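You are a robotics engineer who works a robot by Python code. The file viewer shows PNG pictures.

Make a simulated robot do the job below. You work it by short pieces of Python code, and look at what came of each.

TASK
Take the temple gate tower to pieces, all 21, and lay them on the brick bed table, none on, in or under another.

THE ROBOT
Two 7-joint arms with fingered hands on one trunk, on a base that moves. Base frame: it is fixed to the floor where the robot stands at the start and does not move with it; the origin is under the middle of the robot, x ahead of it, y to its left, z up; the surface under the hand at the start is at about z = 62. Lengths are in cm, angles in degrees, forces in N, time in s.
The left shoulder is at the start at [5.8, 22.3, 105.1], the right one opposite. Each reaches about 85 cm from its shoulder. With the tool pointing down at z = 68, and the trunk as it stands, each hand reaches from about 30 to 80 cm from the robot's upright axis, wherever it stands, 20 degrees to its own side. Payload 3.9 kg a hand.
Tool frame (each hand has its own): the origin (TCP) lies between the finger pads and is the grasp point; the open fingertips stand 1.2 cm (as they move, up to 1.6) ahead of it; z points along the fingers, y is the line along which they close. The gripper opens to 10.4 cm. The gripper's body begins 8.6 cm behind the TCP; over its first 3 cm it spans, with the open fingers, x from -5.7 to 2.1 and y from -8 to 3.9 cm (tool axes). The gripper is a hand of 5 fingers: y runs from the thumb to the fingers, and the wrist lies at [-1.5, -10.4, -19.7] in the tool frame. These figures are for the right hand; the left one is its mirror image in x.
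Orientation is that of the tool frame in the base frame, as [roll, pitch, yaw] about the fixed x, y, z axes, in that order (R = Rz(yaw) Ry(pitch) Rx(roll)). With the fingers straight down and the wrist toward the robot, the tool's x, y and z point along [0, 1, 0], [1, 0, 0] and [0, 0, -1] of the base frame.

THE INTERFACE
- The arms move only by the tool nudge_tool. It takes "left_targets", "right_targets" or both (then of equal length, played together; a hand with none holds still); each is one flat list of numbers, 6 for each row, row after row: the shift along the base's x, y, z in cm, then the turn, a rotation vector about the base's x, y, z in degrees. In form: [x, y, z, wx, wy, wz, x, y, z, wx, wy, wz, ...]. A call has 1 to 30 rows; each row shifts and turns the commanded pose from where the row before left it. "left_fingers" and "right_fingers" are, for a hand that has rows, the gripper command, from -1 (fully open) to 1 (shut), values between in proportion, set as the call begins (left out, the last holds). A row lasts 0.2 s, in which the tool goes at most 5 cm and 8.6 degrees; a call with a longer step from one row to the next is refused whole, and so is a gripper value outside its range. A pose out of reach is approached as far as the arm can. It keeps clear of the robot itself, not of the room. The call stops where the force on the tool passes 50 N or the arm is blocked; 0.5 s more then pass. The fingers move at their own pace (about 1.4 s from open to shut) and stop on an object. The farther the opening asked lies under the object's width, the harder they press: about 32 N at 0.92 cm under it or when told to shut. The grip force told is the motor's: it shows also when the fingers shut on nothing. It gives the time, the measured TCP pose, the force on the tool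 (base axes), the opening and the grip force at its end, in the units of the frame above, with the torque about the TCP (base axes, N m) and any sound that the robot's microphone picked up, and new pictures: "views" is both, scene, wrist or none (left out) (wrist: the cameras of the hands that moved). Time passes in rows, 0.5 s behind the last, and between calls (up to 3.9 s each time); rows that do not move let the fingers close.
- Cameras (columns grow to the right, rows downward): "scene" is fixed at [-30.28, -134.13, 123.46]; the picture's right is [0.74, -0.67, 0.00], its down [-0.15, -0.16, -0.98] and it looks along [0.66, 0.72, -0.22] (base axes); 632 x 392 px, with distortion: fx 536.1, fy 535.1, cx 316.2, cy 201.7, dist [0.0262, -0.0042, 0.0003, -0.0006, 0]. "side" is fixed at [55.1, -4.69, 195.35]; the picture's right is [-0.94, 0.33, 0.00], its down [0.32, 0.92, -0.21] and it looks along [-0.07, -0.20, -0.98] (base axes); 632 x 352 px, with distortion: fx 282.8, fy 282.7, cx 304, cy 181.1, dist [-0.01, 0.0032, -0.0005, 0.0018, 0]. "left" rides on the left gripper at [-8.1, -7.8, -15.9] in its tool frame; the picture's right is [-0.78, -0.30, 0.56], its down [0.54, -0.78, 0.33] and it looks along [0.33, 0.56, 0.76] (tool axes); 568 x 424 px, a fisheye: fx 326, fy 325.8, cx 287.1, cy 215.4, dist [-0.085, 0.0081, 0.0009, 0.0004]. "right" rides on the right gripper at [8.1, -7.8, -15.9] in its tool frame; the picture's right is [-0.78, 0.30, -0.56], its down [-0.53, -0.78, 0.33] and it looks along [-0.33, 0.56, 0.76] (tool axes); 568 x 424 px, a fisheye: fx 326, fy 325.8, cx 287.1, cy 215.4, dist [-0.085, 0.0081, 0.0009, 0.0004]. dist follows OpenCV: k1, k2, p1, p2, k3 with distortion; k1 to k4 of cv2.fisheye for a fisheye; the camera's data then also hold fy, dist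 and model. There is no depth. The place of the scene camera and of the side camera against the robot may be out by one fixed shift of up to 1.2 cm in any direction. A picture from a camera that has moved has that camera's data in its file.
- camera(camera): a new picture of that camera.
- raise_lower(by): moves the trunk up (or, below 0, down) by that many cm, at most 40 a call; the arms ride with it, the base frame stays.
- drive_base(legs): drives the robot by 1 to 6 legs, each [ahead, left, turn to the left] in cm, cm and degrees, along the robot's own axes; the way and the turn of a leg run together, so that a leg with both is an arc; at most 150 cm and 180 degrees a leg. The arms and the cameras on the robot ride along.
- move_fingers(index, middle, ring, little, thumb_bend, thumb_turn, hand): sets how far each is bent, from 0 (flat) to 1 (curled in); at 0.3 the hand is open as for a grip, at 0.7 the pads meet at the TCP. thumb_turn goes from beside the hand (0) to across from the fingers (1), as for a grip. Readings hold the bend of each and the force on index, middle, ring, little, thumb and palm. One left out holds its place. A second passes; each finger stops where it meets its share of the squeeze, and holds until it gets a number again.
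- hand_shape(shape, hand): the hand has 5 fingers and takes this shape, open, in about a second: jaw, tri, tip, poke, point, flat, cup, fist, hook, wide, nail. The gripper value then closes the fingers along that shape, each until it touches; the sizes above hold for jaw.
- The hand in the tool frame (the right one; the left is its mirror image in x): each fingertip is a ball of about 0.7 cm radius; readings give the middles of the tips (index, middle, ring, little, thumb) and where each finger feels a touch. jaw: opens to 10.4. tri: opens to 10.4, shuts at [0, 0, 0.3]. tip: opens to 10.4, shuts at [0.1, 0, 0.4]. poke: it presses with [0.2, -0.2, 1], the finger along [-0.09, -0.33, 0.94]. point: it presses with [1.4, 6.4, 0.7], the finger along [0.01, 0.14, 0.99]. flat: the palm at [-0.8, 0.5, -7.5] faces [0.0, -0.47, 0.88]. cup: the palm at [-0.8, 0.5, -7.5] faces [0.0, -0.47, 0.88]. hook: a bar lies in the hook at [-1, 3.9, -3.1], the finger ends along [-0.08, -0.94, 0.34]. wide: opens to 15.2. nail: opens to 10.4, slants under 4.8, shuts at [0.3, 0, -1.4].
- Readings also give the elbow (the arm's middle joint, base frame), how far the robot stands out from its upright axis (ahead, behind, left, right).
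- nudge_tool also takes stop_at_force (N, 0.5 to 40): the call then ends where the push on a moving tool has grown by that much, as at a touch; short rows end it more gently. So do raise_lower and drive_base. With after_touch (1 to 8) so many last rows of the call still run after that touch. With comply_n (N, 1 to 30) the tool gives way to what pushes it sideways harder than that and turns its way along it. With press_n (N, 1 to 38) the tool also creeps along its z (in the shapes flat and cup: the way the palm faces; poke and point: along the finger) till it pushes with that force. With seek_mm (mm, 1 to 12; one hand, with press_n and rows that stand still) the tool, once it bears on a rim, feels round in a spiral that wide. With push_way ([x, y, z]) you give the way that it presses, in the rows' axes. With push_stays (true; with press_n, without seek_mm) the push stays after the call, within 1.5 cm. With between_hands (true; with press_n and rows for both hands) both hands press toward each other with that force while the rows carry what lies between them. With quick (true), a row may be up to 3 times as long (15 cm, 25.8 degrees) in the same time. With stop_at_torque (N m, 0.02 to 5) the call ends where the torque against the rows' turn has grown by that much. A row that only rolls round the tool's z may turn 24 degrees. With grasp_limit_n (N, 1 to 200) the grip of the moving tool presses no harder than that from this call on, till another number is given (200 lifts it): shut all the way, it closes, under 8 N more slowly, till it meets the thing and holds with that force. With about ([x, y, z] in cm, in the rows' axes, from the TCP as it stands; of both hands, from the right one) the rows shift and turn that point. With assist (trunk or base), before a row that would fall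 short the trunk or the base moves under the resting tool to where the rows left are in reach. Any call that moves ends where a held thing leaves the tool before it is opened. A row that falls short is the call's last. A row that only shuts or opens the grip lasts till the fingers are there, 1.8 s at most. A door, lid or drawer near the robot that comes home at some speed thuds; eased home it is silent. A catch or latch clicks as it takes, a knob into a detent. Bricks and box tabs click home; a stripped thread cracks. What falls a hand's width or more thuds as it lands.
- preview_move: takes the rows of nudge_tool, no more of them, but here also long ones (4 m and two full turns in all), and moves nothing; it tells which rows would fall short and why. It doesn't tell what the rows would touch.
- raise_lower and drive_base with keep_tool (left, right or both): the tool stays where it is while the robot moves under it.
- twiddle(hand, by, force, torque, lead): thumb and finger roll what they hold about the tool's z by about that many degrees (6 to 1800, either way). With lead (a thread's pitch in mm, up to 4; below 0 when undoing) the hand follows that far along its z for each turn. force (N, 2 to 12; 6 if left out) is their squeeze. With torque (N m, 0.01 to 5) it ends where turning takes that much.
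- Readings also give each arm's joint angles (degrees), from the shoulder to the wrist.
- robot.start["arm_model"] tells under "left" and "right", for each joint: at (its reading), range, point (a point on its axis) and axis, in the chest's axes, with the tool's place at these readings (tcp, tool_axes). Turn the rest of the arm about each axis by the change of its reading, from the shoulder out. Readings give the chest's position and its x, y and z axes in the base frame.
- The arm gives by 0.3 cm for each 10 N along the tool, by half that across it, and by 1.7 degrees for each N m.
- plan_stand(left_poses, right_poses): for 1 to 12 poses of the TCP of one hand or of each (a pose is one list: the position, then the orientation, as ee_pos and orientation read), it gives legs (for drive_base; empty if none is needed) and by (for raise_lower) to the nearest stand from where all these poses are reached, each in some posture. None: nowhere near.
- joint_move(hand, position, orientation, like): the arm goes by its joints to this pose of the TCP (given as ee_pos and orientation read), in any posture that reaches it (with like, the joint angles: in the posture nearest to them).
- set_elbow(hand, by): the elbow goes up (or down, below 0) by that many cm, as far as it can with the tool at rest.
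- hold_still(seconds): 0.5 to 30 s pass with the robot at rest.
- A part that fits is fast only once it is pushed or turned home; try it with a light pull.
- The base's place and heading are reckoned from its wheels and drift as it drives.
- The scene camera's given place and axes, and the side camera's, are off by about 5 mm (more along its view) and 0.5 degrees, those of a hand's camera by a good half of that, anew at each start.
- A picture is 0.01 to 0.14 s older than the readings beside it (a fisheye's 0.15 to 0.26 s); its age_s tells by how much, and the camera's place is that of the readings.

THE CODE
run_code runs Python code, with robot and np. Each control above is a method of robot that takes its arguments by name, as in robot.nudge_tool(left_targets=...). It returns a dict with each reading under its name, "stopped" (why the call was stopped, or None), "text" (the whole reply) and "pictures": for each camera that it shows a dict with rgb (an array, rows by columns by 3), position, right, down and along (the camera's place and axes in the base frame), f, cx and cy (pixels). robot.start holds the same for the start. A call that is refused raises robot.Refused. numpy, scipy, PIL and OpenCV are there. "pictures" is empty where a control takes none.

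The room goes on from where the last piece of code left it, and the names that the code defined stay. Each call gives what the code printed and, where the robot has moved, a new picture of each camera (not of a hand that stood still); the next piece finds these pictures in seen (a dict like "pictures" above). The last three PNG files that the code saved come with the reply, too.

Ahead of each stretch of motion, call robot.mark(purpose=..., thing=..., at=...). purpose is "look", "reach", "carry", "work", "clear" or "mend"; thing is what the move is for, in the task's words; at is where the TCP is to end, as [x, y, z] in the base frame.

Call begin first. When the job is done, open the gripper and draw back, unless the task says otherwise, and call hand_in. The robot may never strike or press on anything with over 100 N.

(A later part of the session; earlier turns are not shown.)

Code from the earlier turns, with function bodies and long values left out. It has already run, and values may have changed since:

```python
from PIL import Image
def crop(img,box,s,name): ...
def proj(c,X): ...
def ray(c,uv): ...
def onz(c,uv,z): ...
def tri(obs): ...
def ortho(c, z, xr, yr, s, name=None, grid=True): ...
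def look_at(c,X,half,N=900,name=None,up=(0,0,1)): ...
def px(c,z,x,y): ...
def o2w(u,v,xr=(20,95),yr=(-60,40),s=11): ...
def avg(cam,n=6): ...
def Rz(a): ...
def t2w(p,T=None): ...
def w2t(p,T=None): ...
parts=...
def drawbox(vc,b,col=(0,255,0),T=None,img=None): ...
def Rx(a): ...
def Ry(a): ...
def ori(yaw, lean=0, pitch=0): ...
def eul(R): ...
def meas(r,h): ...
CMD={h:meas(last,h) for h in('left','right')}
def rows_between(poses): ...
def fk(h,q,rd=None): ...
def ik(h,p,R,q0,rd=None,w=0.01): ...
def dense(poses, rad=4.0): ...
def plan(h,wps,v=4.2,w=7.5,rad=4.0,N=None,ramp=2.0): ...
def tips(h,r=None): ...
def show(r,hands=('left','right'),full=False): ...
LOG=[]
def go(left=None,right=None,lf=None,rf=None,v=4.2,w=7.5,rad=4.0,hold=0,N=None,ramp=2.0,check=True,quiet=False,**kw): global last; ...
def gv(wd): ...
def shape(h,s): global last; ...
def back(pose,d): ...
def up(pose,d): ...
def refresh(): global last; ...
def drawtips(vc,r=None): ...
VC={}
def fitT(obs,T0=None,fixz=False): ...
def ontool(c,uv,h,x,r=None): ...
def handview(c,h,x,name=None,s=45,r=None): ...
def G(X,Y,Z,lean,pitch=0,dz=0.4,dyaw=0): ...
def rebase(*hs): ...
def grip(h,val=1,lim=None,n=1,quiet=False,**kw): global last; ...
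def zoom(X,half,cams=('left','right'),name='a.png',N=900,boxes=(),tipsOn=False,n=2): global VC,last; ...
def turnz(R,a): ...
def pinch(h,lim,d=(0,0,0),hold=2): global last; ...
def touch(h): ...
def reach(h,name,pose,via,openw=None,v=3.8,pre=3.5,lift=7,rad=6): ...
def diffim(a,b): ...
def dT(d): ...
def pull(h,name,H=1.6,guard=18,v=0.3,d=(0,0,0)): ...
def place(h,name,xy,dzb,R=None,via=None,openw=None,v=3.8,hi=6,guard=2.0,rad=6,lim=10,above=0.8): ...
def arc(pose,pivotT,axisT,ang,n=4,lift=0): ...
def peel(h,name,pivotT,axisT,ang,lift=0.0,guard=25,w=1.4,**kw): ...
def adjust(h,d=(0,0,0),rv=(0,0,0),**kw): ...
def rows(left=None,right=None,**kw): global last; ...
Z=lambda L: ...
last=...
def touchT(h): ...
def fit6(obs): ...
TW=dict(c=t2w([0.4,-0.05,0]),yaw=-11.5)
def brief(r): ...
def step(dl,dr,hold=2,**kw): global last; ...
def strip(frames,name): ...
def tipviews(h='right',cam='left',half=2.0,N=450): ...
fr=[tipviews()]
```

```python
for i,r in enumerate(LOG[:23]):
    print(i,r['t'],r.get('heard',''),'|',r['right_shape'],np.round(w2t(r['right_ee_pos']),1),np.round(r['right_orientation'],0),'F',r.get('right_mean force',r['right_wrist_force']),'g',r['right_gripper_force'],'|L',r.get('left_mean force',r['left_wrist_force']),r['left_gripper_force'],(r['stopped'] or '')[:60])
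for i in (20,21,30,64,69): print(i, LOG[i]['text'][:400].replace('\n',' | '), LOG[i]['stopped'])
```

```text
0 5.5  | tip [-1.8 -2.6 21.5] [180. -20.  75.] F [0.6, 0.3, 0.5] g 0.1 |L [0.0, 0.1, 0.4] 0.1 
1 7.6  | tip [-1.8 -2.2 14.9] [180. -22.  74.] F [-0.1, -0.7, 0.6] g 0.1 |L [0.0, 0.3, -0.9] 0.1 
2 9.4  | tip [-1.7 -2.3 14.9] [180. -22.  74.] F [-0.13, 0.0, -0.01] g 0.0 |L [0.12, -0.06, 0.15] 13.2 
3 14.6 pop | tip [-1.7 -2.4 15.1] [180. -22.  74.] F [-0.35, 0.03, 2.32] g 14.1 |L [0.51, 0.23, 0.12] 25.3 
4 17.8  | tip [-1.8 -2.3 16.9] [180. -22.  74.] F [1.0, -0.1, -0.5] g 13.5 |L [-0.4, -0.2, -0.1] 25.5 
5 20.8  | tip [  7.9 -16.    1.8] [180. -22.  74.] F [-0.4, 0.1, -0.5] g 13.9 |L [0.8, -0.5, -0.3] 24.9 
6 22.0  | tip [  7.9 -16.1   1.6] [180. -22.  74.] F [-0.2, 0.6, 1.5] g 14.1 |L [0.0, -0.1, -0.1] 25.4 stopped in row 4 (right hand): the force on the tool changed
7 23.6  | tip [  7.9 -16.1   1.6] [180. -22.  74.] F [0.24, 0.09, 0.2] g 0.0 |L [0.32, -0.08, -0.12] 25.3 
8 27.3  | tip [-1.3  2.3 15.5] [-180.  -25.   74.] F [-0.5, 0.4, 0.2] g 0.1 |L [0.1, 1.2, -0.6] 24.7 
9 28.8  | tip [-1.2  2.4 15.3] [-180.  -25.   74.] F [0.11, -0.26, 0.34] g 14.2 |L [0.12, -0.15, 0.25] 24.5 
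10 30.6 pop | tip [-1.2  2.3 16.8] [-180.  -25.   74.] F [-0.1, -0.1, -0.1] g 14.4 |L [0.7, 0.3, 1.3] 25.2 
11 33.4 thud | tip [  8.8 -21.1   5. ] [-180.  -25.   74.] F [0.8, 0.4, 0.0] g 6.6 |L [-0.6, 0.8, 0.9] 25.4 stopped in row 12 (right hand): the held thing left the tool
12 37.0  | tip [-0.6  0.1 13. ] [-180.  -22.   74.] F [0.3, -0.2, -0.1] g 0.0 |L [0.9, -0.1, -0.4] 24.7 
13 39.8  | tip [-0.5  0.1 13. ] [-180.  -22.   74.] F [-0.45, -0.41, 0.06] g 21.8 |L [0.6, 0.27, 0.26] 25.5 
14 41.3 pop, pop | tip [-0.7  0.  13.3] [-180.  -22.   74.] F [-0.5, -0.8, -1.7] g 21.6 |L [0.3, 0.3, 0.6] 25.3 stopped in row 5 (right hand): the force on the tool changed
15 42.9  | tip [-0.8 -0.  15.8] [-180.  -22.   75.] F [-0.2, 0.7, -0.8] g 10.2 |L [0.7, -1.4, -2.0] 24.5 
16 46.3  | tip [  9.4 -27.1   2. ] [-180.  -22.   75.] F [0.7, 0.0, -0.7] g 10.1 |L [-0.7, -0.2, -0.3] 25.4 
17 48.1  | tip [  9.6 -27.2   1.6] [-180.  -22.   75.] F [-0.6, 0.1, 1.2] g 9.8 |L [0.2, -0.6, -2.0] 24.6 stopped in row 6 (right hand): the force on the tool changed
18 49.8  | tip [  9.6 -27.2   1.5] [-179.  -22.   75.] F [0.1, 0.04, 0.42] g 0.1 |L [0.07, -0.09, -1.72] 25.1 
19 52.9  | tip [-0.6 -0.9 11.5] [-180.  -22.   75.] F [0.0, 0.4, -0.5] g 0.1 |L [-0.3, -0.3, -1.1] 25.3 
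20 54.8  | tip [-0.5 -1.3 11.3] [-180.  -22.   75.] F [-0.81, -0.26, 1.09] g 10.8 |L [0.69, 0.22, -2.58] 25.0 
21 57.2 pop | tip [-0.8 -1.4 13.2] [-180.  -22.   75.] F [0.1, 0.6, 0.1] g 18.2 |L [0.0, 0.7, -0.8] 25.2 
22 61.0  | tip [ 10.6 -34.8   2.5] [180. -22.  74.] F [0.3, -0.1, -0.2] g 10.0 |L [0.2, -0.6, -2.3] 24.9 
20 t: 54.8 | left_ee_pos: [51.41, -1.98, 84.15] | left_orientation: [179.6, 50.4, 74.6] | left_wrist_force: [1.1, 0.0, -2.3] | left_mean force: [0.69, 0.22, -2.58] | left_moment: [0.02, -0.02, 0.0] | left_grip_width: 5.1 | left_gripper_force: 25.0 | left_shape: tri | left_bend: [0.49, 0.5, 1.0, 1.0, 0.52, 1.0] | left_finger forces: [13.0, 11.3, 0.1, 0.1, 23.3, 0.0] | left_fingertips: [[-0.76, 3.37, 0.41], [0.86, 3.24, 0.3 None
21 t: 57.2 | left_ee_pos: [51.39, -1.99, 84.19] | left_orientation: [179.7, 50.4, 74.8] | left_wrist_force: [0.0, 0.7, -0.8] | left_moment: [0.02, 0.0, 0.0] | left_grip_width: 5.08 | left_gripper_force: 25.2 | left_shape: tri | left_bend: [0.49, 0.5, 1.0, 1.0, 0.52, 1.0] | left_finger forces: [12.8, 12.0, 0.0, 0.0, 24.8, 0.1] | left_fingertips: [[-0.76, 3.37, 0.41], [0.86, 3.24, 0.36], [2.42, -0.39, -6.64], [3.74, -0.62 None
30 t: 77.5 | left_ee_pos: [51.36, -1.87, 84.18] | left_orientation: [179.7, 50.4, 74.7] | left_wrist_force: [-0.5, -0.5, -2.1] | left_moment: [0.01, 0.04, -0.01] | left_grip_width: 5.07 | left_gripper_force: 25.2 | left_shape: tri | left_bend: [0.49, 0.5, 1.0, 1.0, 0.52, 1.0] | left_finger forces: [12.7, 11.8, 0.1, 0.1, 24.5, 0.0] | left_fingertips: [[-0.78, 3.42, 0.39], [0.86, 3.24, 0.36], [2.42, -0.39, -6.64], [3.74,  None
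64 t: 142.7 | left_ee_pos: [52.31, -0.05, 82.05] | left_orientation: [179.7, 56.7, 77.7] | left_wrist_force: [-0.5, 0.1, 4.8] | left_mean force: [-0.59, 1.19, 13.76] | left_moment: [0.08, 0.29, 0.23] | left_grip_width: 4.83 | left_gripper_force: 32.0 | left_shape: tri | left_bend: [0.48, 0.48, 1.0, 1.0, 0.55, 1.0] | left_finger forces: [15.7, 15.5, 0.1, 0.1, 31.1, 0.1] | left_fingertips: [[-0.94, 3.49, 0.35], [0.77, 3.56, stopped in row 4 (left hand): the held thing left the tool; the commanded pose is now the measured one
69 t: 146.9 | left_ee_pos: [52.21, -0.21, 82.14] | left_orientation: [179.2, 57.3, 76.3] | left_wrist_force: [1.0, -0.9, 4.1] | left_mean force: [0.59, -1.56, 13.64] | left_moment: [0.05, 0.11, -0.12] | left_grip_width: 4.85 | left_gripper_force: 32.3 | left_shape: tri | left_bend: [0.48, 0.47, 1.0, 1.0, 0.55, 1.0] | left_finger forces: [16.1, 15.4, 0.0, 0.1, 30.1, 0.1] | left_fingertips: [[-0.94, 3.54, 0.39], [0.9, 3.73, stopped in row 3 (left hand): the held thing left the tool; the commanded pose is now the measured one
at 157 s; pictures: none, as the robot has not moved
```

```python
print(touchT('right'),touchT('left'))
ims=[]
for cam in ('left','right'):
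    c=avg(cam,6); row=[]
    for i in (0,4):
        vc=look_at(c,tips('right')[i],2.2,600); 
        drawbox(vc,parts['rplate']); drawtips(vc)
        row.append(vc['rgb'])
    ims.append(np.hstack(row))
Image.fromarray(np.vstack(ims)).save('a.png')
```

```text
[array([3.32, 2.17, 9.7 ]), None, None, None, array([-3.11,  2.  ,  9.7 ])] [array([3.32, 2.51, 6.79]), array([3.22, 3.46, 5.47]), None, None, array([-3.02,  3.1 ,  6.11])]
at 157 s; pictures: a.png
```

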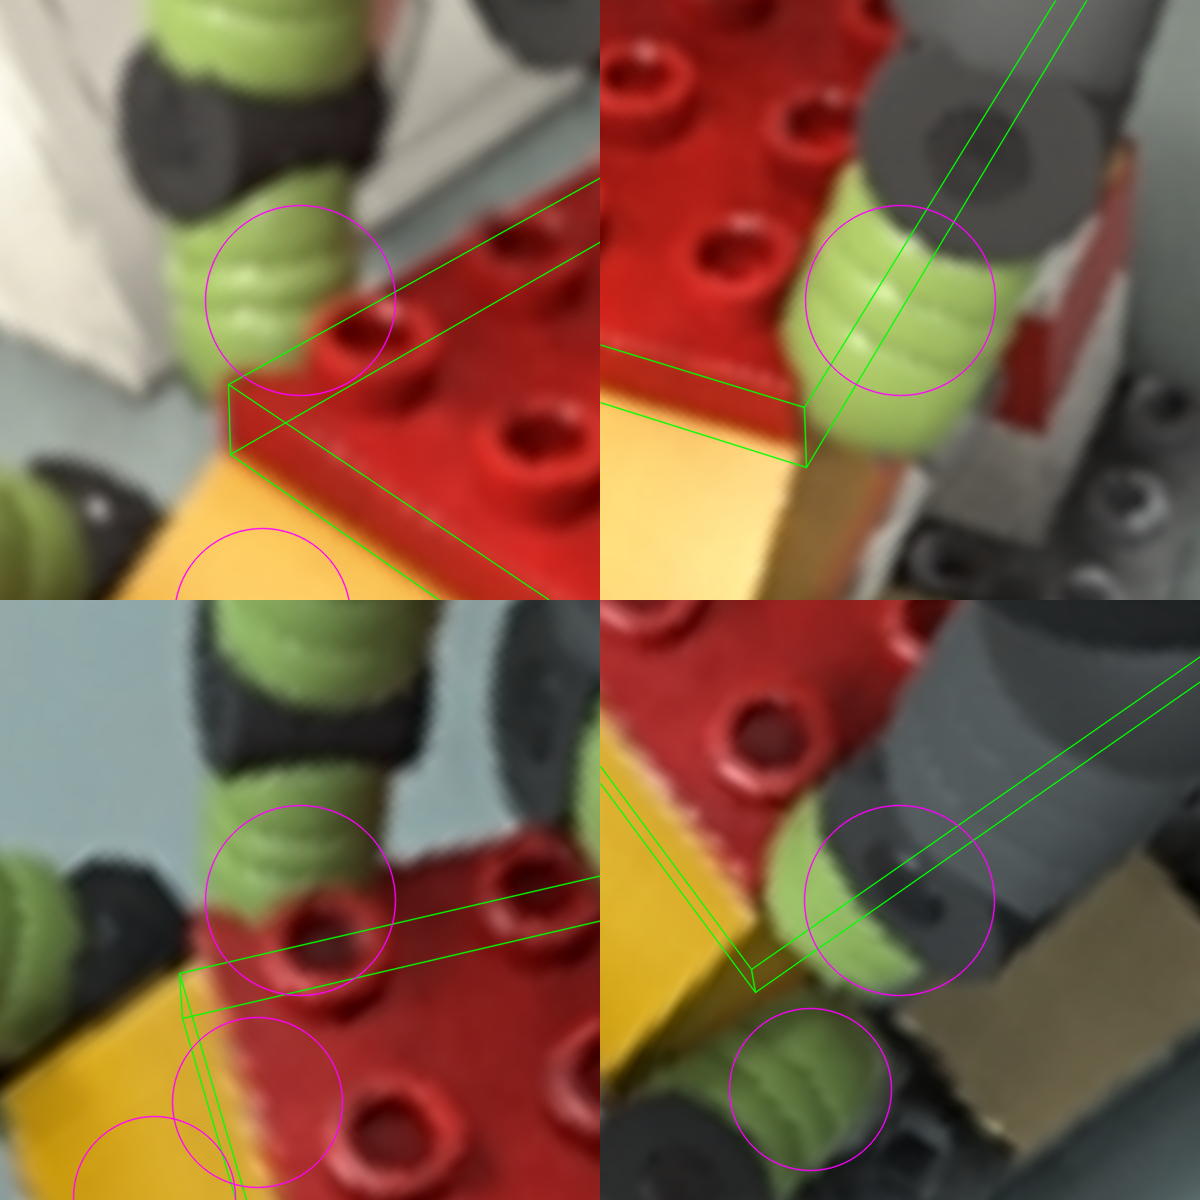

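```python
robot.mark(purpose='work',thing='red 4x4 plate',at=(CMD['right'][0]+[0,0,0.5]).tolist())
r=step((0,0,-0.3),(0.08,-0.05,0.15),hold=1)
print(r['left_wrist_force'],r['right_wrist_force'],touchT('right'),touchT('left'))
```

```text
t 157.9  FL None FR None MR [-0.05, 0.0, 0.05] ffR 3.4 0.0 Ri [ 1.95  2.59 11.  ] Rt [-2.79  2.48 10.84] zR 11.16 Lt [-3.67  2.75  6.02] Li [3.47 2.22 6.25] stopped in row 2 (right hand): the held thing left the tool; the commanded pose is now the measured one
[0.7, -1.5, 5.1] [-2.2, 1.7, 1.7] [array([ 2.22,  2.38, 10.15]), None, None, None, None] [array([3.2 , 2.15, 6.47]), array([3.18, 3.2 , 5.  ]), None, None, array([-3.17,  2.71,  5.98])]
at 158 s; pictures: scene, right, side
```

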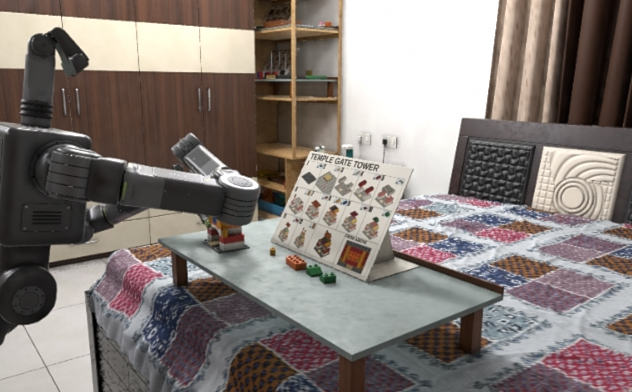

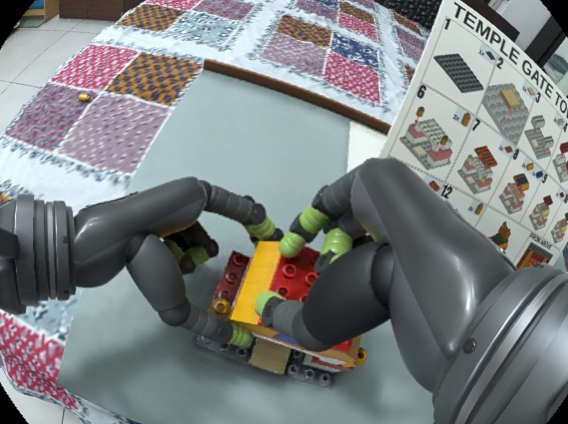

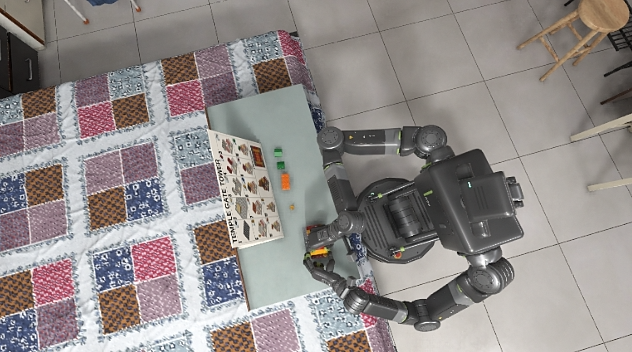

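```python
print(last['text'][:1800])
ims=[]
for cam in ('left','right'):
    c=avg(cam,6); row=[]
    for i in (0,4):
        vc=look_at(c,tips('right')[i]-[0,0,0.7],2.2,600); 
        drawbox(vc,parts['rplate']); drawtips(vc)
        row.append(vc['rgb'])
    ims.append(np.hstack(row))
Image.fromarray(np.vstack(ims)).save('a.png')
zoom(t2w([0,0,6]),9,cams=('left','right'),name='b.png',N=900,boxes=('rplate','base','rL','tile'),n=4)
```

```text
t: 157.9
left_ee_pos: [52.19, -0.45, 81.94]
left_orientation: [177.2, 57.9, 74.5]
left_wrist_force: [0.7, -1.5, 5.1]
left_moment: [0.03, 0.02, -0.06]
left_grip_width: 4.87
left_gripper_force: 31.6
left_shape: tri
left_bend: [0.48, 0.49, 1.0, 1.0, 0.55, 0.97]
left_finger forces: [15.9, 16.2, 0.1, 0.0, 31.0, 0.0]
left_fingertips: [[-0.85, 3.5, 0.48], [0.81, 3.51, 0.37], [2.5, -0.32, -6.55], [3.75, -0.63, -7.04], [-0.64, -3.66, 0.22]]
left_touch: [[-1.09, 3.24, 0.42], [0.72, 3.15, 0.31], -, -, [-0.61, -3.16, 0.27]]
left_joint angles: [40.1, 24.8, -31.1, 102.7, 66.3, -53.8, 40.8]
left_elbow: [22.87, 35.06, 79.83]
right_ee_pos: [51.86, -1.17, 87.41]
right_orientation: [179.1, -17.2, 78.9]
right_wrist_force: [-2.2, 1.7, 1.7]
right_moment: [-0.05, 0.0, 0.05]
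right_grip_width: 3.34
right_gripper_force: 0.1
right_shape: tip
right_bend: [0.59, 0.95, 0.97, 0.98, 0.57, 1.0]
right_finger forces: [3.4, 0.0, 0.0, 0.0, 0.0, 0.0]
right_fingertips: [[0.12, 2.12, 0.24], [-0.9, -0.38, -5.05], [-2.54, -0.69, -5.85], [-3.59, -0.83, -6.39], [0.0, -2.62, 0.29]]
right_touch: [[-0.34, 2.38, 0.99], -, -, -, -]
right_joint angles: [84.7, 26.4, -71.8, 114.2, -137.3, 92.1, -84.7]
right_elbow: [35.13, -35.16, 97.71]
left joints allow a turn about the tool's z of: [170.0, -160.0]
right joints allow a turn about the tool's z of: [280.0, -70.0]
trunk travel left (down, up): [-17.5, 21.6]
robot x, y, heading: [-0.1, -0.04, -0.1]
stands out: [59.8, 42.4, 42.7, 42.0]
chest position: [1.95, -0.04, 105.71]
chest axes: [[0.9858, -0.0001, -0.1682], [0.0, 1.0, -0.0003], [0.1682, 0.0003, 0.9858]]
stopped in row 2 (right hand): the held thing left the tool; the commanded pose is now the measured one
at 158 s; pictures: a.png, b.png
```

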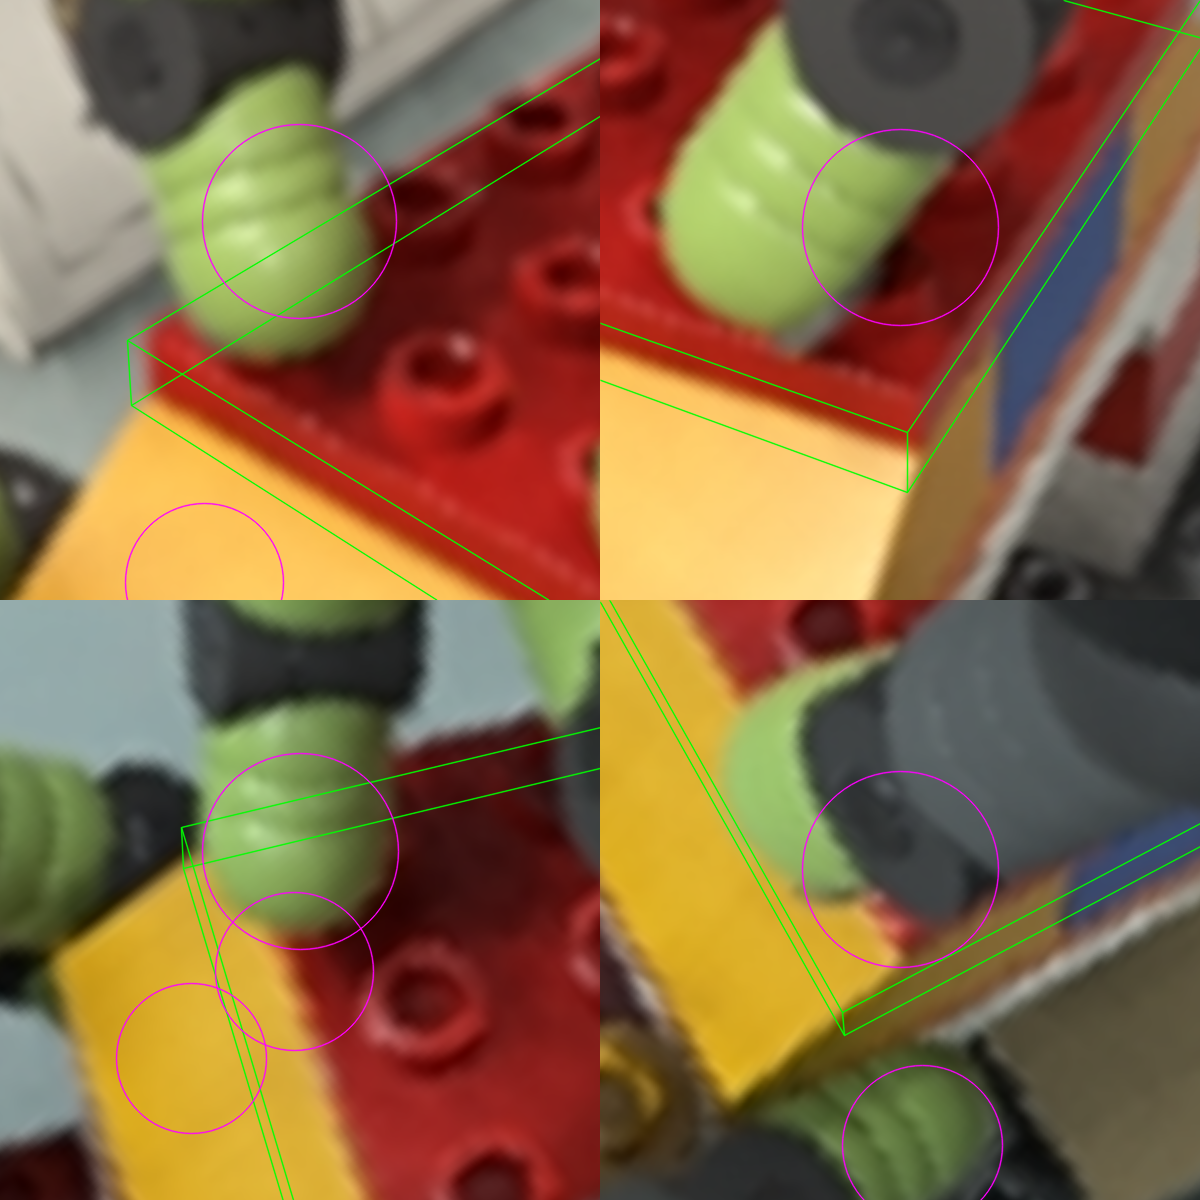

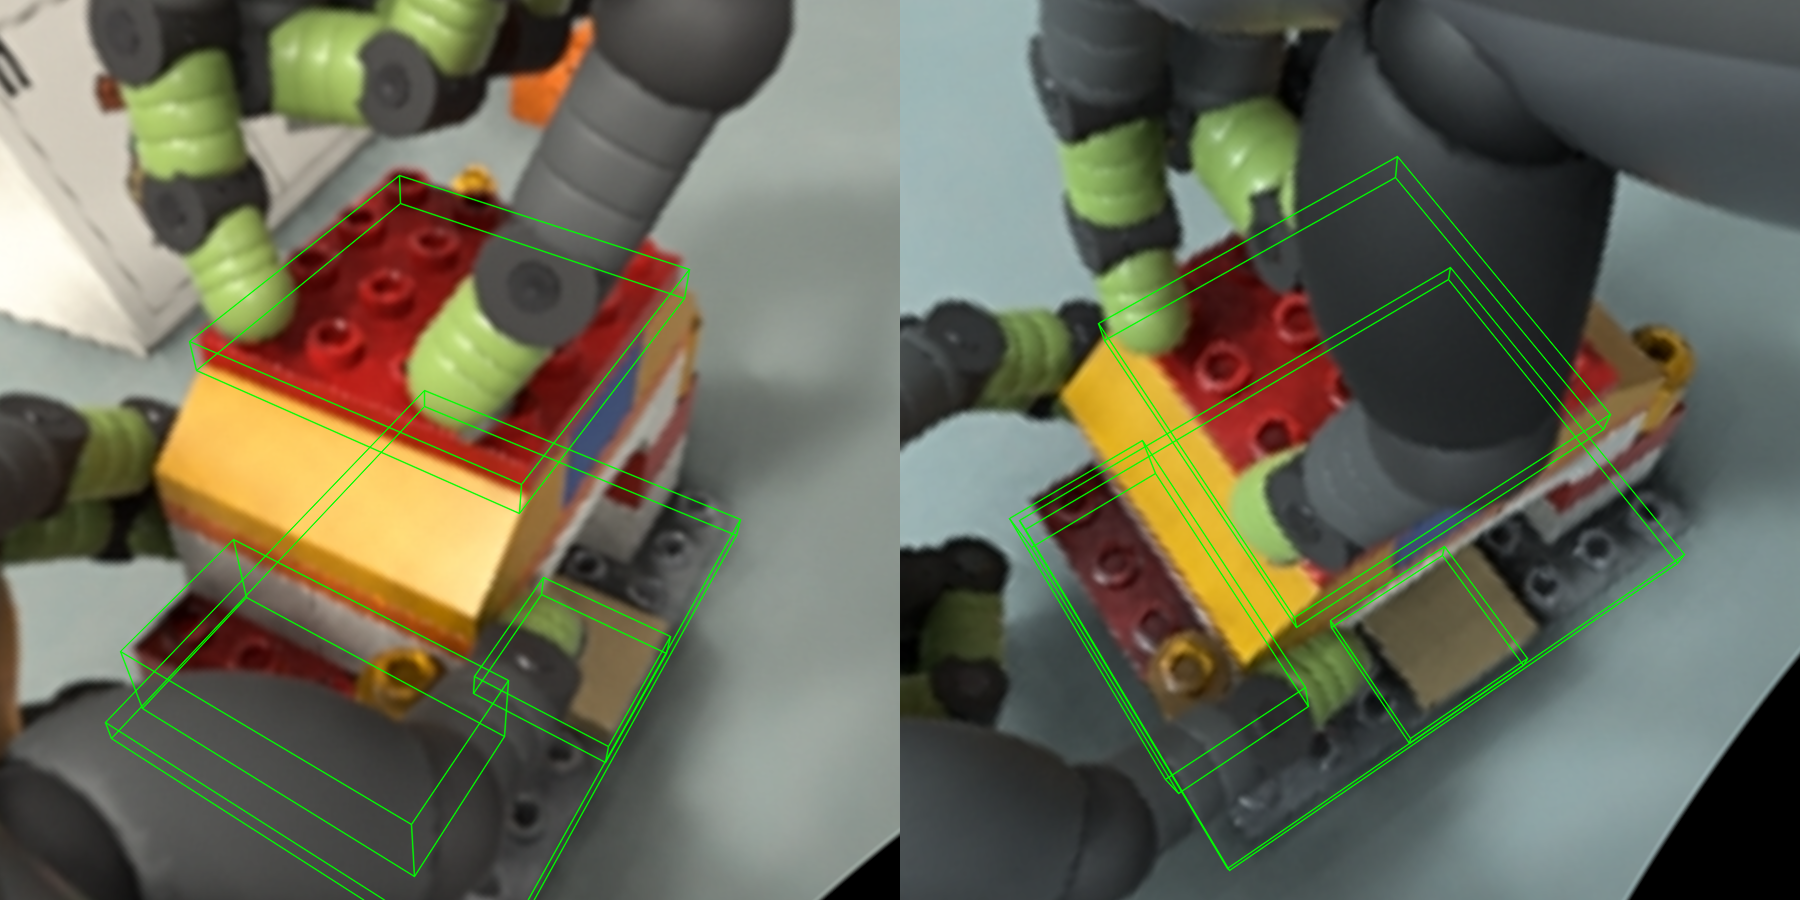

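```python
print(LOG[14]['text'])
for i in (13,20,26,29,40,41,42,43,44,45,46,47,48,50,51,52,58,59,63,65,66,67,68,69,70):
    r=LOG[i]
    p,R=meas(r,'right'); t=r.get('right_touch') or [None]*5
    tt=[None if x is None else np.round(w2t(R@np.array(x)+p),2).tolist() for x in t]
    p,R=meas(r,'left'); t=r.get('left_touch') or [None]*5
    tl=[None if x is None else np.round(w2t(R@np.array(x)+p),2).tolist() for x in t]
    print(i,'FR',r.get('right_mean force',r['right_wrist_force'])[2],'R',tt[0],tt[4],r['right_finger forces'][0],r['right_finger forces'][4],'| FL',r.get('left_mean force',r['left_wrist_force'])[2],tl[0],tl[1],tl[4])
```

```text
t: 41.3
left_ee_pos: [51.53, -1.87, 84.24]
left_orientation: [179.8, 50.5, 74.8]
left_wrist_force: [0.3, 0.3, 0.6]
left_moment: [0.0, 0.09, 0.06]
left_grip_width: 5.13
left_gripper_force: 25.3
left_shape: tri
left_bend: [0.5, 0.5, 1.0, 1.0, 0.51, 1.0]
left_finger forces: [13.4, 11.6, 0.0, 0.0, 24.6, 0.0]
left_fingertips: [[-0.89, 3.34, 0.43], [0.81, 3.3, 0.35], [2.42, -0.39, -6.64], [3.74, -0.62, -7.03], [-0.13, -3.84, 0.3]]
left_touch: [[-0.88, 3.03, 0.46], [0.75, 3.08, 0.39], -, -, [-0.12, -3.44, 0.23]]
left_joint angles: [46.7, 23.8, -34.6, 106.3, 59.6, -62.6, 48.5]
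left_elbow: [25.14, 34.55, 81.81]
right_ee_pos: [50.91, -3.4, 89.6]
right_orientation: [-179.5, -22.1, 73.9]
right_wrist_force: [-0.5, -0.8, -1.7]
right_moment: [-0.04, -0.04, -0.06]
right_grip_width: 2.52
right_gripper_force: 21.6
right_shape: tip
right_bend: [0.61, 1.0, 1.0, 1.0, 0.59, 1.0]
right_finger forces: [20.4, 0.1, 0.0, 0.1, 20.8, 0.0]
right_fingertips: [[0.41, 1.9, 0.32], [-0.76, -0.2, -5.83], [-2.55, -0.39, -6.5], [-3.72, -0.47, -7.13], [0.16, -2.12, 0.34]]
right_touch: [[0.46, 1.58, 0.43], -, -, -, [0.32, -1.64, 0.29]]
right_joint angles: [89.6, 32.3, -74.0, 119.5, -132.4, 90.1, -75.9]
right_elbow: [34.17, -38.34, 100.45]
right joints allow a turn about the tool's z of: [280.0, -70.0]
trunk travel left (down, up): [-17.5, 21.7]
robot x, y, heading: [-0.1, -0.04, -0.1]
stands out: [58.8, 42.3, 41.9, 45.1]
chest position: [2.02, -0.04, 105.6]
chest axes: [[0.9857, 0.0, -0.1687], [0.0, 1.0, 0.0001], [0.1687, -0.0001, 0.9857]]
heard: pop, pop
stopped in row 5 (right hand): the force on the tool changed by as much as was asked; the commanded pose now lies on the row's line, as far along as the tool got
13 FR 0.06 R [1.08, 0.63, 12.79] [-2.14, 0.51, 12.72] 19.4 19.8 | FL 0.26 [2.48, 0.75, 8.29] [2.61, 1.89, 7.13] [-3.77, 1.75, 7.75]
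20 FR 1.09 R [0.84, -1.22, 10.85] [-2.3, -1.01, 10.94] 7.7 9.3 | FL -2.58 [2.43, 0.5, 8.34] [2.55, 1.63, 6.86] [-3.87, 1.54, 7.71]
26 FR -0.12 R [2.21, 0.88, 10.13] [-3.46, 1.27, 10.01] 14.5 16.1 | FL -1.31 [2.51, 0.42, 8.47] [2.62, 1.64, 6.98] [-3.75, 1.56, 7.87]
29 FR 0.02 R [0.87, 1.19, 11.22] [-2.26, 1.35, 11.31] 16.4 15.6 | FL -1.45 [2.37, 0.53, 8.32] [2.46, 1.69, 7.01] [-3.95, 1.55, 7.72]
40 FR 0.19 R [2.29, -2.5, 9.18] [-4.06, -1.96, 9.23] 16.8 17.5 | FL -0.23 [2.52, 0.5, 8.45] [2.67, 1.5, 7.06] [-3.7, 1.4, 7.81]
41 FR -0.28 R [2.29, -2.27, 9.08] [-4.02, -1.89, 9.11] 25.3 26.6 | FL 0.06 [2.63, 0.7, 8.35] [2.59, 1.68, 7.03] [-3.65, 1.64, 7.76]
42 FR -8.0 R [2.27, -2.62, 9.93] [-4.05, -2.01, 9.97] 22.7 21.9 | FL 8.8 [2.54, 0.4, 8.7] [2.66, 1.49, 7.2] [-3.66, 1.49, 7.95]
43 FR -11.5 R [2.2, -2.65, 10.05] [-4.02, -2.19, 10.07] 21.9 22.5 | FL 15.8 [2.54, 0.28, 8.71] [2.7, 1.45, 7.26] [-3.69, 1.34, 7.92]
44 FR -12.1 R [2.6, -2.35, 10.17] [-3.75, -2.0, 10.22] 25.5 23.0 | FL 20.3 [2.65, 0.21, 8.38] [2.9, 1.49, 7.08] [-3.54, 1.16, 7.81]
45 FR -6.26 R [2.44, -2.57, 9.55] [-3.95, -2.12, 9.55] 23.1 23.8 | FL 12.73 [2.63, 0.44, 8.02] [2.64, 1.74, 6.66] [-3.77, 1.37, 7.51]
46 FR -1.47 R None None 0.0 0.0 | FL 12.44 [2.54, 0.48, 7.95] [2.63, 1.7, 6.78] [-3.82, 1.46, 7.35]
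47 FR 0.16 R None None 0.1 0.0 | FL 11.81 [2.58, 0.52, 7.98] [2.59, 1.6, 6.49] [-3.69, 1.34, 7.48]
48 FR -0.18 R None None 0.0 0.1 | FL 9.85 [2.49, 0.57, 7.68] [2.48, 1.61, 6.44] [-3.89, 1.42, 7.24]
50 FR 1.7 R [2.51, -2.73, 9.23] [-3.89, -2.55, 9.17] 29.6 30.1 | FL 0.09 [2.58, 0.4, 8.3] [2.62, 1.36, 7.05] [-3.86, 1.37, 7.74]
51 FR -11.0 R [2.46, -2.86, 10.12] [-4.0, -2.64, 10.09] 30.3 26.6 | FL 9.4 [2.69, -0.06, 6.81] [2.83, 1.98, 6.24] [-3.61, 0.7, 6.5]
52 FR 1.4 R [2.65, -2.83, 9.47] [-3.79, -2.55, 9.36] 30.3 29.3 | FL -0.5 [2.58, -0.03, 6.33] [2.76, 2.0, 5.79] [-3.64, 0.94, 5.87]
58 FR 0.2 R [2.89, 2.41, 9.27] [-3.48, 2.51, 9.13] 25.0 25.6 | FL 0.27 [3.04, 2.85, 6.57] [3.07, 3.73, 5.22] [-3.36, 3.5, 5.89]
59 FR 0.4 R [2.97, 2.48, 9.25] [-3.33, 2.62, 9.28] 30.6 32.3 | FL 0.01 [3.01, 2.78, 6.5] [3.07, 3.74, 5.05] [-3.34, 3.38, 6.01]
63 FR 0.07 R [3.25, 2.06, 9.07] [-2.99, 2.22, 9.24] 15.0 15.3 | FL 6.07 [3.28, 2.52, 6.32] [3.2, 3.5, 5.07] [-3.06, 3.19, 5.7]
65 FR -0.04 R [3.18, 2.48, 9.22] [-3.0, 2.44, 9.19] 29.1 29.9 | FL 4.34 [3.35, 2.82, 6.44] [3.37, 3.75, 5.02] [-2.95, 3.51, 5.74]
66 FR -3.64 R [3.35, 2.42, 9.22] [-3.07, 2.26, 9.19] 28.2 28.9 | FL 6.04 [3.35, 2.82, 6.47] [3.42, 3.67, 5.11] [-2.9, 3.46, 5.73]
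67 FR -6.63 R [3.38, 2.51, 9.49] [-2.86, 2.31, 9.45] 27.2 29.0 | FL 7.99 [3.41, 2.73, 6.59] [3.48, 3.7, 5.06] [-2.8, 3.39, 5.82]
68 FR -12.05 R [3.35, 2.08, 9.42] [-2.99, 2.5, 9.59] 29.0 29.0 | FL 10.96 [3.34, 2.62, 6.45] [3.36, 3.47, 5.02] [-2.96, 3.21, 5.73]
69 FR -13.4 R [3.16, 2.08, 9.47] [-3.22, 2.45, 9.55] 28.6 29.4 | FL 13.64 [3.26, 2.45, 6.42] [3.27, 3.48, 5.04] [-3.08, 3.24, 5.77]
70 FR -0.8 R [3.38, 2.25, 9.23] [-3.11, 2.4, 9.34] 30.5 29.1 | FL 1.8 [3.41, 2.77, 6.31] [3.46, 3.7, 4.93] [-2.94, 3.45, 5.68]
at 158 s; pictures: none, as the robot has not moved
```

```python
for i in (44,45,46,47,48,76,77,78):
    r=LOG[i]; print(i,r['left_wrist_force'],r.get('left_mean force'),r['left_moment'],r['left_finger forces'],r['left_ee_pos'],r['left_orientation'],'| R',r['right_finger forces'][0],r['right_finger forces'][4],r['right_moment'])
# corner picks from b.png (left | right, 900 px each)
obsL=[((-3.2,3.2,9.6),(524,462)),((-3.2,3.2,8.96),(522,487)),((3.2,3.2,9.6),(201,338)),((-3.2,4.8,7.04),(474,640)),((3.2,6.4,4.48),(131,647)),((-4.8,1.6,1.28),(612,733)),((-4.8,-1.6,1.28),(670,622))]
obsR=[((-4.8,1.6,1.28),(1428-900,708)),((-4.8,-1.6,1.28),(1538-900,626)),((3.2,6.4,4.48),(1030-900,503)),((-3.2,3.2,8.96),(1320-900,594)),((-4.8,6.4,0.64),(1238-900,832))]
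obs=[(VC['left'],p,np.array(u,float)) for p,u in obsL]+[(VC['right'],p,np.array(u,float)) for p,u in obsR]
T1=fitT(obs); fit6(obs); print(TW,T1)
print(robot.start['arm_model']['right'])
```

```text
44 [-0.9, 0.0, 20.3] None [-0.13, -0.15, -0.2] [16.3, 15.1, 0.0, 0.0, 31.7, 0.1] [51.64, -2.06, 83.97] [177.7, 51.3, 72.9] | R 25.5 23.0 [0.03, -0.02, 0.07]
45 [1.2, 0.0, 12.8] [1.23, -0.11, 12.73] [-0.03, -0.2, -0.06] [16.7, 15.9, 0.0, 0.0, 30.9, 0.0] [51.53, -1.93, 83.7] [178.4, 50.8, 73.4] | R 23.1 23.8 [-0.03, 0.0, 0.02]
46 [1.4, -0.9, 12.4] [1.94, -0.56, 12.44] [-0.05, -0.1, -0.05] [17.1, 15.7, 0.1, 0.0, 30.5, 0.1] [51.53, -1.91, 83.7] [178.4, 50.8, 73.4] | R 0.0 0.0 [0.0, 0.01, 0.03]
47 [0.9, -0.1, 11.9] [1.73, -0.28, 11.81] [-0.05, -0.13, -0.13] [8.7, 8.5, 0.0, 0.1, 15.8, 0.1] [51.5, -1.9, 83.67] [178.4, 50.8, 73.4] | R 0.1 0.0 [0.03, 0.01, 0.0]
48 [-0.4, -0.3, 8.0] [1.3, -0.06, 9.85] [-0.03, 0.03, -0.03] [5.2, 3.8, 0.1, 0.0, 8.1, 0.1] [51.33, -1.86, 83.43] [179.4, 50.7, 74.2] | R 0.0 0.1 [-0.03, 0.0, 0.01]
76 [-2.9, 1.7, 17.2] [-1.99, 1.23, 16.76] [-0.05, 0.03, -0.07] [15.4, 14.7, 0.0, 0.1, 32.7, 0.0] [52.28, -0.24, 82.49] [177.7, 57.8, 75.3] | R 30.0 28.2 [-0.01, 0.12, 0.04]
77 [-2.2, 4.9, 18.4] [-3.05, 3.44, 18.2] [-0.08, -0.08, -0.14] [14.7, 14.4, 0.0, 0.0, 32.4, 0.0] [52.32, -0.07, 82.22] [177.5, 57.8, 75.0] | R 30.8 27.7 [0.02, 0.09, 0.09]
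78 [-2.0, 2.6, 18.3] [-2.18, 2.51, 18.38] [-0.12, -0.14, -0.15] [15.2, 14.9, 0.1, 0.1, 32.4, 0.1] [52.3, -0.18, 82.26] [177.1, 57.7, 74.6] | R 30.7 27.2 [-0.01, 0.05, 0.07]
fit [ 51.79  -4.2   75.9  -10.24] res [ -0.   4.  -0.   8.  -1.  -3.  -4.  -1.   4.  -9.  -6. -11.  -7.  -5.  -2.   3.  -0.   5.  -0.  -1.  -1.   4.  11.  10.]
dT [ 0.35 -0.53 -0.45] rot [0.7  0.43 1.43] rms 5.2
{'c': array([51.55, -3.56, 76.25]), 'yaw': -11.5} {'c': array([51.79, -4.2 , 75.9 ]), 'yaw': np.float64(-10.243602899989284)}
{'at': [111.41, 47.15, -51.08, 86.23, -109.03, 107.79, -149.75], 'range': [[-66.0, 170.0], [-23.0, 147.0], [-147.0, 147.0], [2.0, 144.0], [-164.0, 164.0], [-115.0, 115.0], [-172.0, 172.0]], 'point': [[3.73, -15.29, 0.04], [3.73, -22.24, 0.04], [9.95, -29.45, 2.5], [25.05, -45.2, 9.83], [29.57, -42.08, 18.04], [36.58, -32.21, 34.66], [40.58, -32.21, 30.9]], 'axis': [[-0.0001, -1.0, 0.0006], [0.3673, -0.0006, -0.9301], [0.6325, -0.733, 0.2502], [-0.7142, -0.4269, 0.5547], [0.3407, 0.4802, 0.8083], [-0.3452, 0.8635, -0.3676], [0.7286, -0.0003, -0.6849]], 'slides': [False, False, False, False, False, False, False], 'tcp': [50.21, -30.72, 17.0], 'tool_axes': [[-0.0002, 1.0, -0.0007], [0.9855, 0.0003, 0.1697], [0.1697, -0.0006, -0.9855]]}
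at 158 s; pictures: none, as the robot has not moved
```

```python
T2=fitT(obs,fixz=True)
TL=fitT(obs[:7],fixz=True); TR=fitT(obs[7:],fixz=True)
print(T2,TL,TR)
r=robot.hold_still(seconds=0.5) if False else None
print(CMD['left'][0],CMD['right'][0], w2t(tips('left')), w2t(tips('right')))
```

```text
fit [ 51.72  -4.03  76.25 -10.12] res [  3.  -4.   3.   1.  -6. -12.  -2.  -5.  -1. -12.  -3. -12.  -3.  -8.  -3.   8.  -0.   8.  -8.   2.  -5.   8.   8.  17.]
fit [ 51.65  -3.9   76.25 -10.14] res [ 5.  3.  4.  8. -6. -6. -1.  3. -2. -5. -1. -6. -1. -3.]
fit [ 51.8   -4.19  76.25 -10.46] res [-2.  0.  1.  2. -4. -8. -2. -3.  9.  8.]
{'c': array([51.72, -4.03, 76.25]), 'yaw': np.float64(-10.11956205059338)} {'c': array([51.65, -3.9 , 76.25]), 'yaw': np.float64(-10.14411538856532)} {'c': array([51.8 , -4.19, 76.25]), 'yaw': np.float64(-10.45578770795184)}
[52.19 -0.45 81.94] [51.86 -1.17 87.41] [[ 3.47  2.22  6.25]
 [ 3.54  3.19  4.9 ]
 [-0.15 10.06  7.04]
 [-0.41 11.15  6.23]
 [-3.67  2.75  6.02]] [[ 1.95  2.59 11.  ]
 [-0.61  0.05 15.71]
 [-0.92 -1.76 15.99]
 [-1.06 -2.92 16.19]
 [-2.79  2.48 10.84]]
at 158 s; pictures: none, as the robot has not moved
```

```python
TW.update(c=np.array([51.65,-3.95,76.25]),yaw=-10.5)
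robot.mark(purpose='mend',thing='red 4x4 plate',at=G(0,2.4,9.1,-17)[0].tolist())
r=go(right=[G(0,2.4,11.6,-17)],v=1.0,ramp=1,quiet=True)
pL=G(0,2.7,6.35,58)
r=go(left=[(CMD['left'][0]+[0,0,0.1],CMD['left'][1]),pL],right=[G(0,2.4,11.6,-17),G(0,2.4,11.4,-17)],lf=gv(7.3),rf=gv(8.0),N=5,v=1.0,ramp=1,rad=0.05)
show(r,full=True)
zoom(t2w([0,2,8]),7,cams=('left','right'),name='a.png',N=900,boxes=('rplate','rL','tile'),tipsOn=True,n=3)
```

```text
L p [52.4  -0.8  82.69] T [0.16 3.23 6.44] err [ 0.2   0.16 -0.12] [0.3 0.2 0.1] F [-0.4, 0.5, 0.7] M [-0.01, 0.02, -0.01] w 7.3 g 0.1 ff [0.0, 0.0, 0.1, 0.1, 0.1, 0.0]
R p [52.28 -1.8  87.88] T [ 0.23  2.23 11.63] err [ 0.21 -0.09 -0.15] [-0.2  0.2 -0.3] F [-1.1, -0.6, -0.2] M [0.0, -0.01, -0.02] w 8.07 g 0.1 ff [0.0, 0.0, 0.0, 0.1, 0.0, 0.1]
L p [52.4  -0.8  82.69] T [0.16 3.23 6.44] err [ 0.2   0.16 -0.12] [0.3 0.2 0.1] F [-0.4, 0.5, 0.7] M [-0.01, 0.02, -0.01] w 7.3 g 0.1 ff [0.0, 0.0, 0.1, 0.1, 0.1, 0.0]
   tipsT [[4.53, 2.44, 6.98], [4.47, 3.38, 5.47], [-0.42, 9.49, 7.43], [-0.54, 10.67, 6.75], [-4.34, 2.98, 6.47]] q [40.4, 24.0, -31.2, 105.0, 60.9, -55.5, 47.9]
R p [52.28 -1.8  87.88] T [ 0.23  2.23 11.63] err [ 0.21 -0.09 -0.15] [-0.2  0.2 -0.3] F [-1.1, -0.6, -0.2] M [0.0, -0.01, -0.02] w 8.07 g 0.1 ff [0.0, 0.0, 0.0, 0.1, 0.0, 0.1]
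   tipsT [[4.91, 2.36, 11.21], [-0.14, 0.0, 15.84], [-0.42, -1.76, 16.32], [-0.63, -3.03, 16.48], [-4.6, 2.32, 11.39]] q [85.3, 27.2, -71.0, 113.6, -135.1, 91.8, -86.4]
at 160 s; pictures: scene, right, left, side, a.png
```

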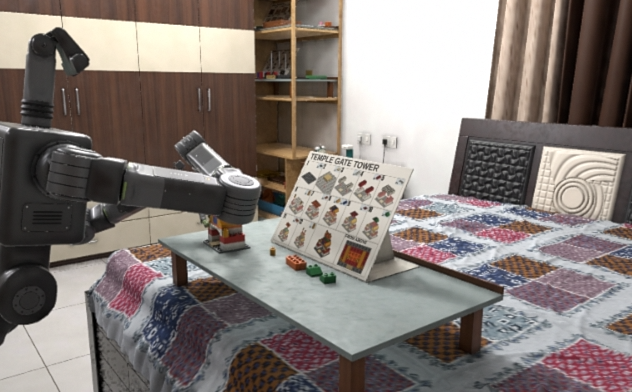

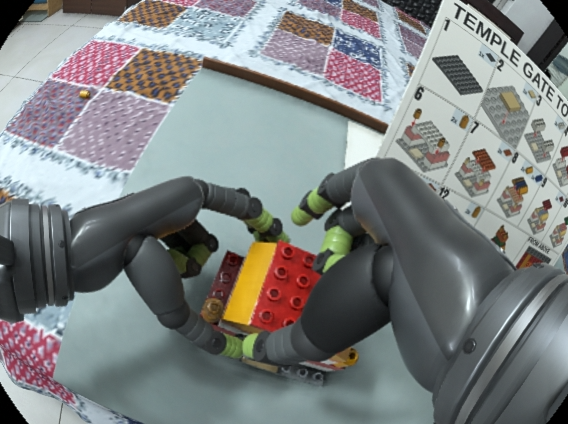

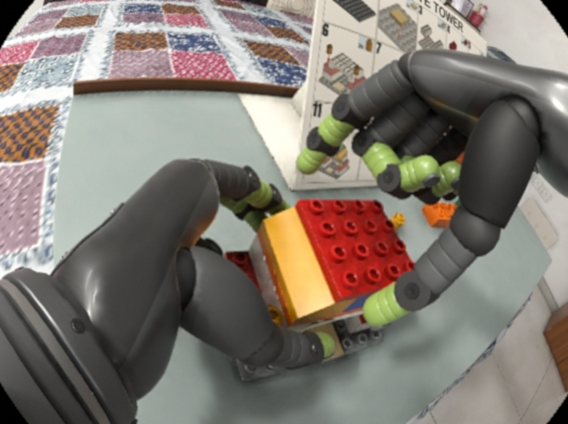

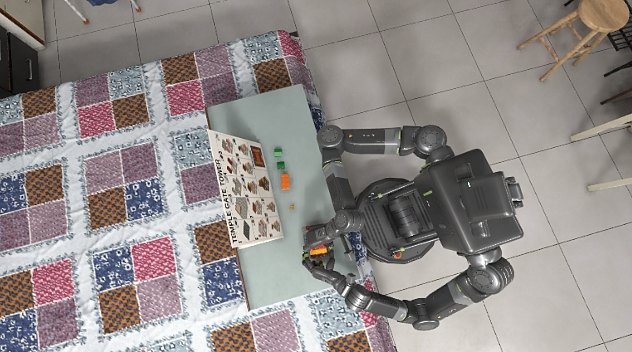

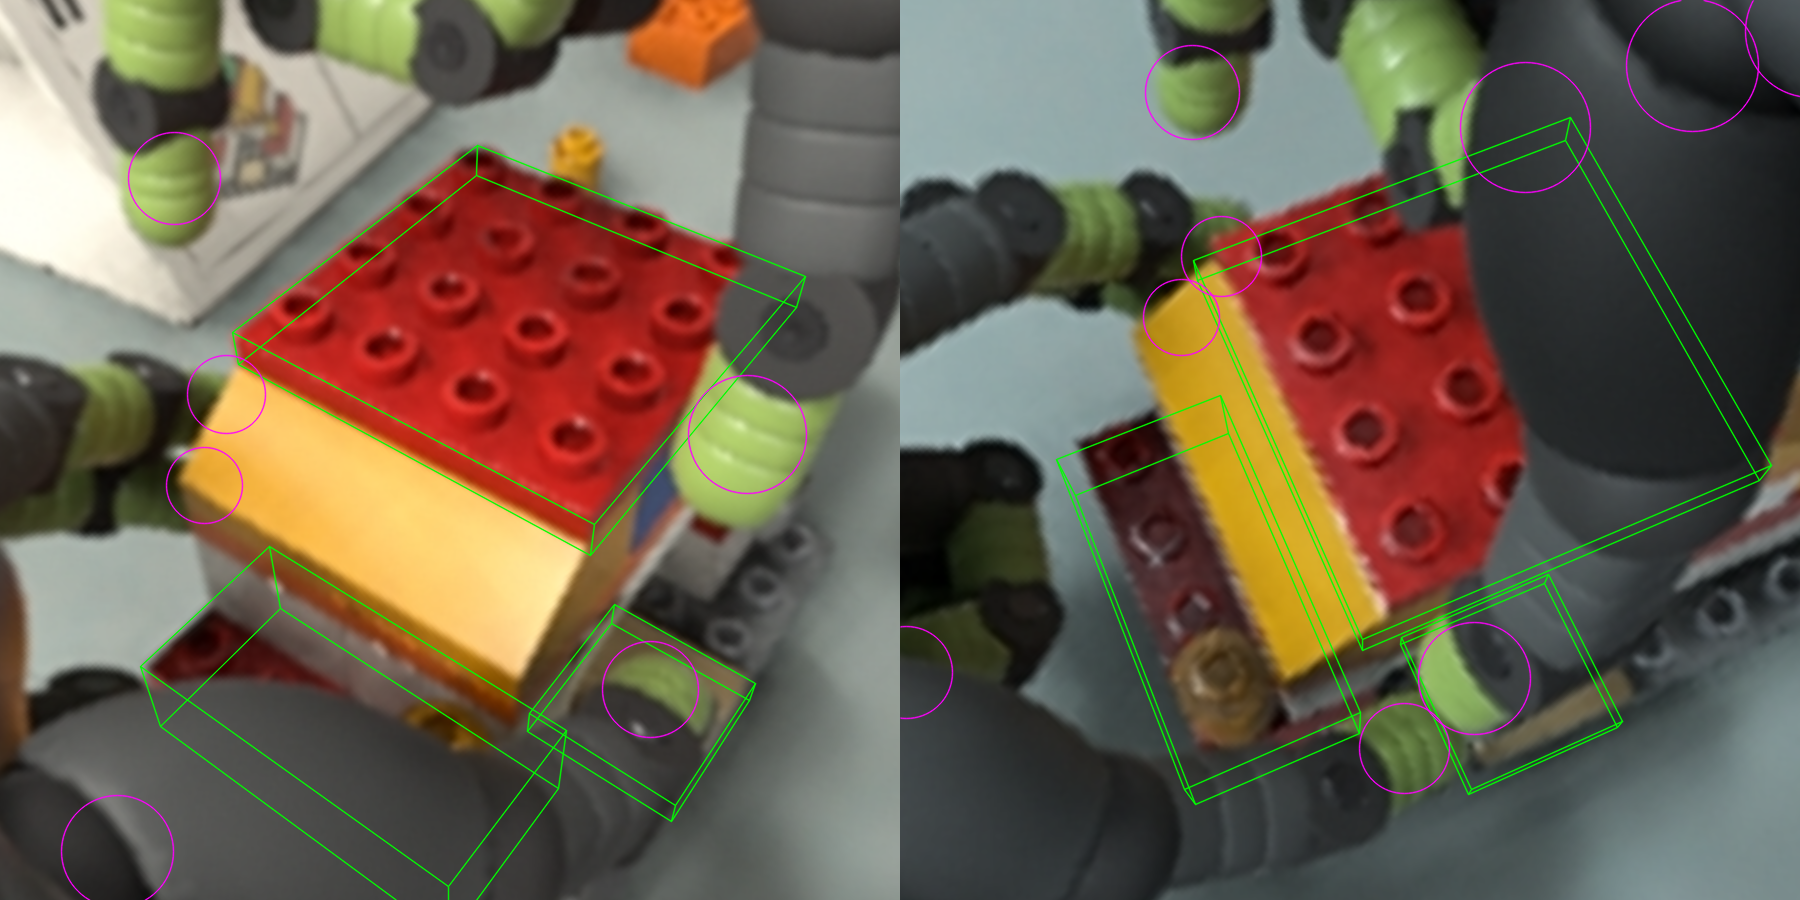

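```python
robot.mark(purpose='reach',thing='red 4x4 plate',at=G(0,2.4,9.05,-17)[0].tolist())
pr=G(-0.15,2.45,9.05,-17,pitch=0.5)
r=go(left=[(CMD['left'][0]+dT([-0.1,-0.2,0]),CMD['left'][1])],right=[pr],lf=1,v=1.0,ramp=1.5,hold=2,grasp_limit_n=200)
show(r,full=True); print(touchT('left'))
zoom(t2w([0,2,8]),7,cams=('left','right'),name='a.png',N=900,boxes=('rplate','rL','tile'),tipsOn=True,n=3)
```

```text
L p [52.06 -0.95 82.61] T [-0.14  3.02  6.36] err [-0.01  0.19 -0.2 ] [0.3 0.2 0.1] F [-0.1, 0.2, 0.1] M [0.03, 0.0, -0.01] w 5.02 g 31.9 ff [15.5, 15.2, 0.1, 0.1, 30.7, 0.0]
R p [52.16 -1.8  85.46] T [0.11 2.21 9.21] err [ 0.24 -0.17 -0.22] [-0.  -0.  -0.2] F [-0.6, 0.8, -0.1] M [0.01, 0.04, 0.02] w 8.07 g 0.1 ff [0.0, 0.0, 0.0, 0.0, 0.0, 0.0]
L p [52.06 -0.95 82.61] T [-0.14  3.02  6.36] err [-0.01  0.19 -0.2 ] [0.3 0.2 0.1] F [-0.1, 0.2, 0.1] M [0.03, 0.0, -0.01] w 5.02 g 31.9 ff [15.5, 15.2, 0.1, 0.1, 30.7, 0.0]
   tipsT [[3.39, 2.2, 6.73], [3.47, 3.21, 5.4], [-0.81, 9.54, 7.66], [-1.02, 10.72, 6.95], [-3.79, 2.79, 6.24]] q [40.3, 24.0, -31.3, 105.5, 60.5, -55.6, 48.3]
R p [52.16 -1.8  85.46] T [0.11 2.21 9.21] err [ 0.24 -0.17 -0.22] [-0.  -0.  -0.2] F [-0.6, 0.8, -0.1] M [0.01, 0.04, 0.02] w 8.07 g 0.1 ff [0.0, 0.0, 0.0, 0.0, 0.0, 0.0]
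   tipsT [[4.79, 2.34, 8.85], [-0.31, -0.04, 13.4], [-0.59, -1.8, 13.88], [-0.8, -3.07, 14.03], [-4.72, 2.3, 8.92]] q [82.9, 27.8, -73.1, 114.1, -138.7, 89.6, -85.4]
[array([3.07, 2.31, 6.78]), array([3.08, 3.13, 5.37]), None, None, array([-3.26,  2.73,  6.22])]
at 162 s; pictures: scene, right, left, side, a.png
```

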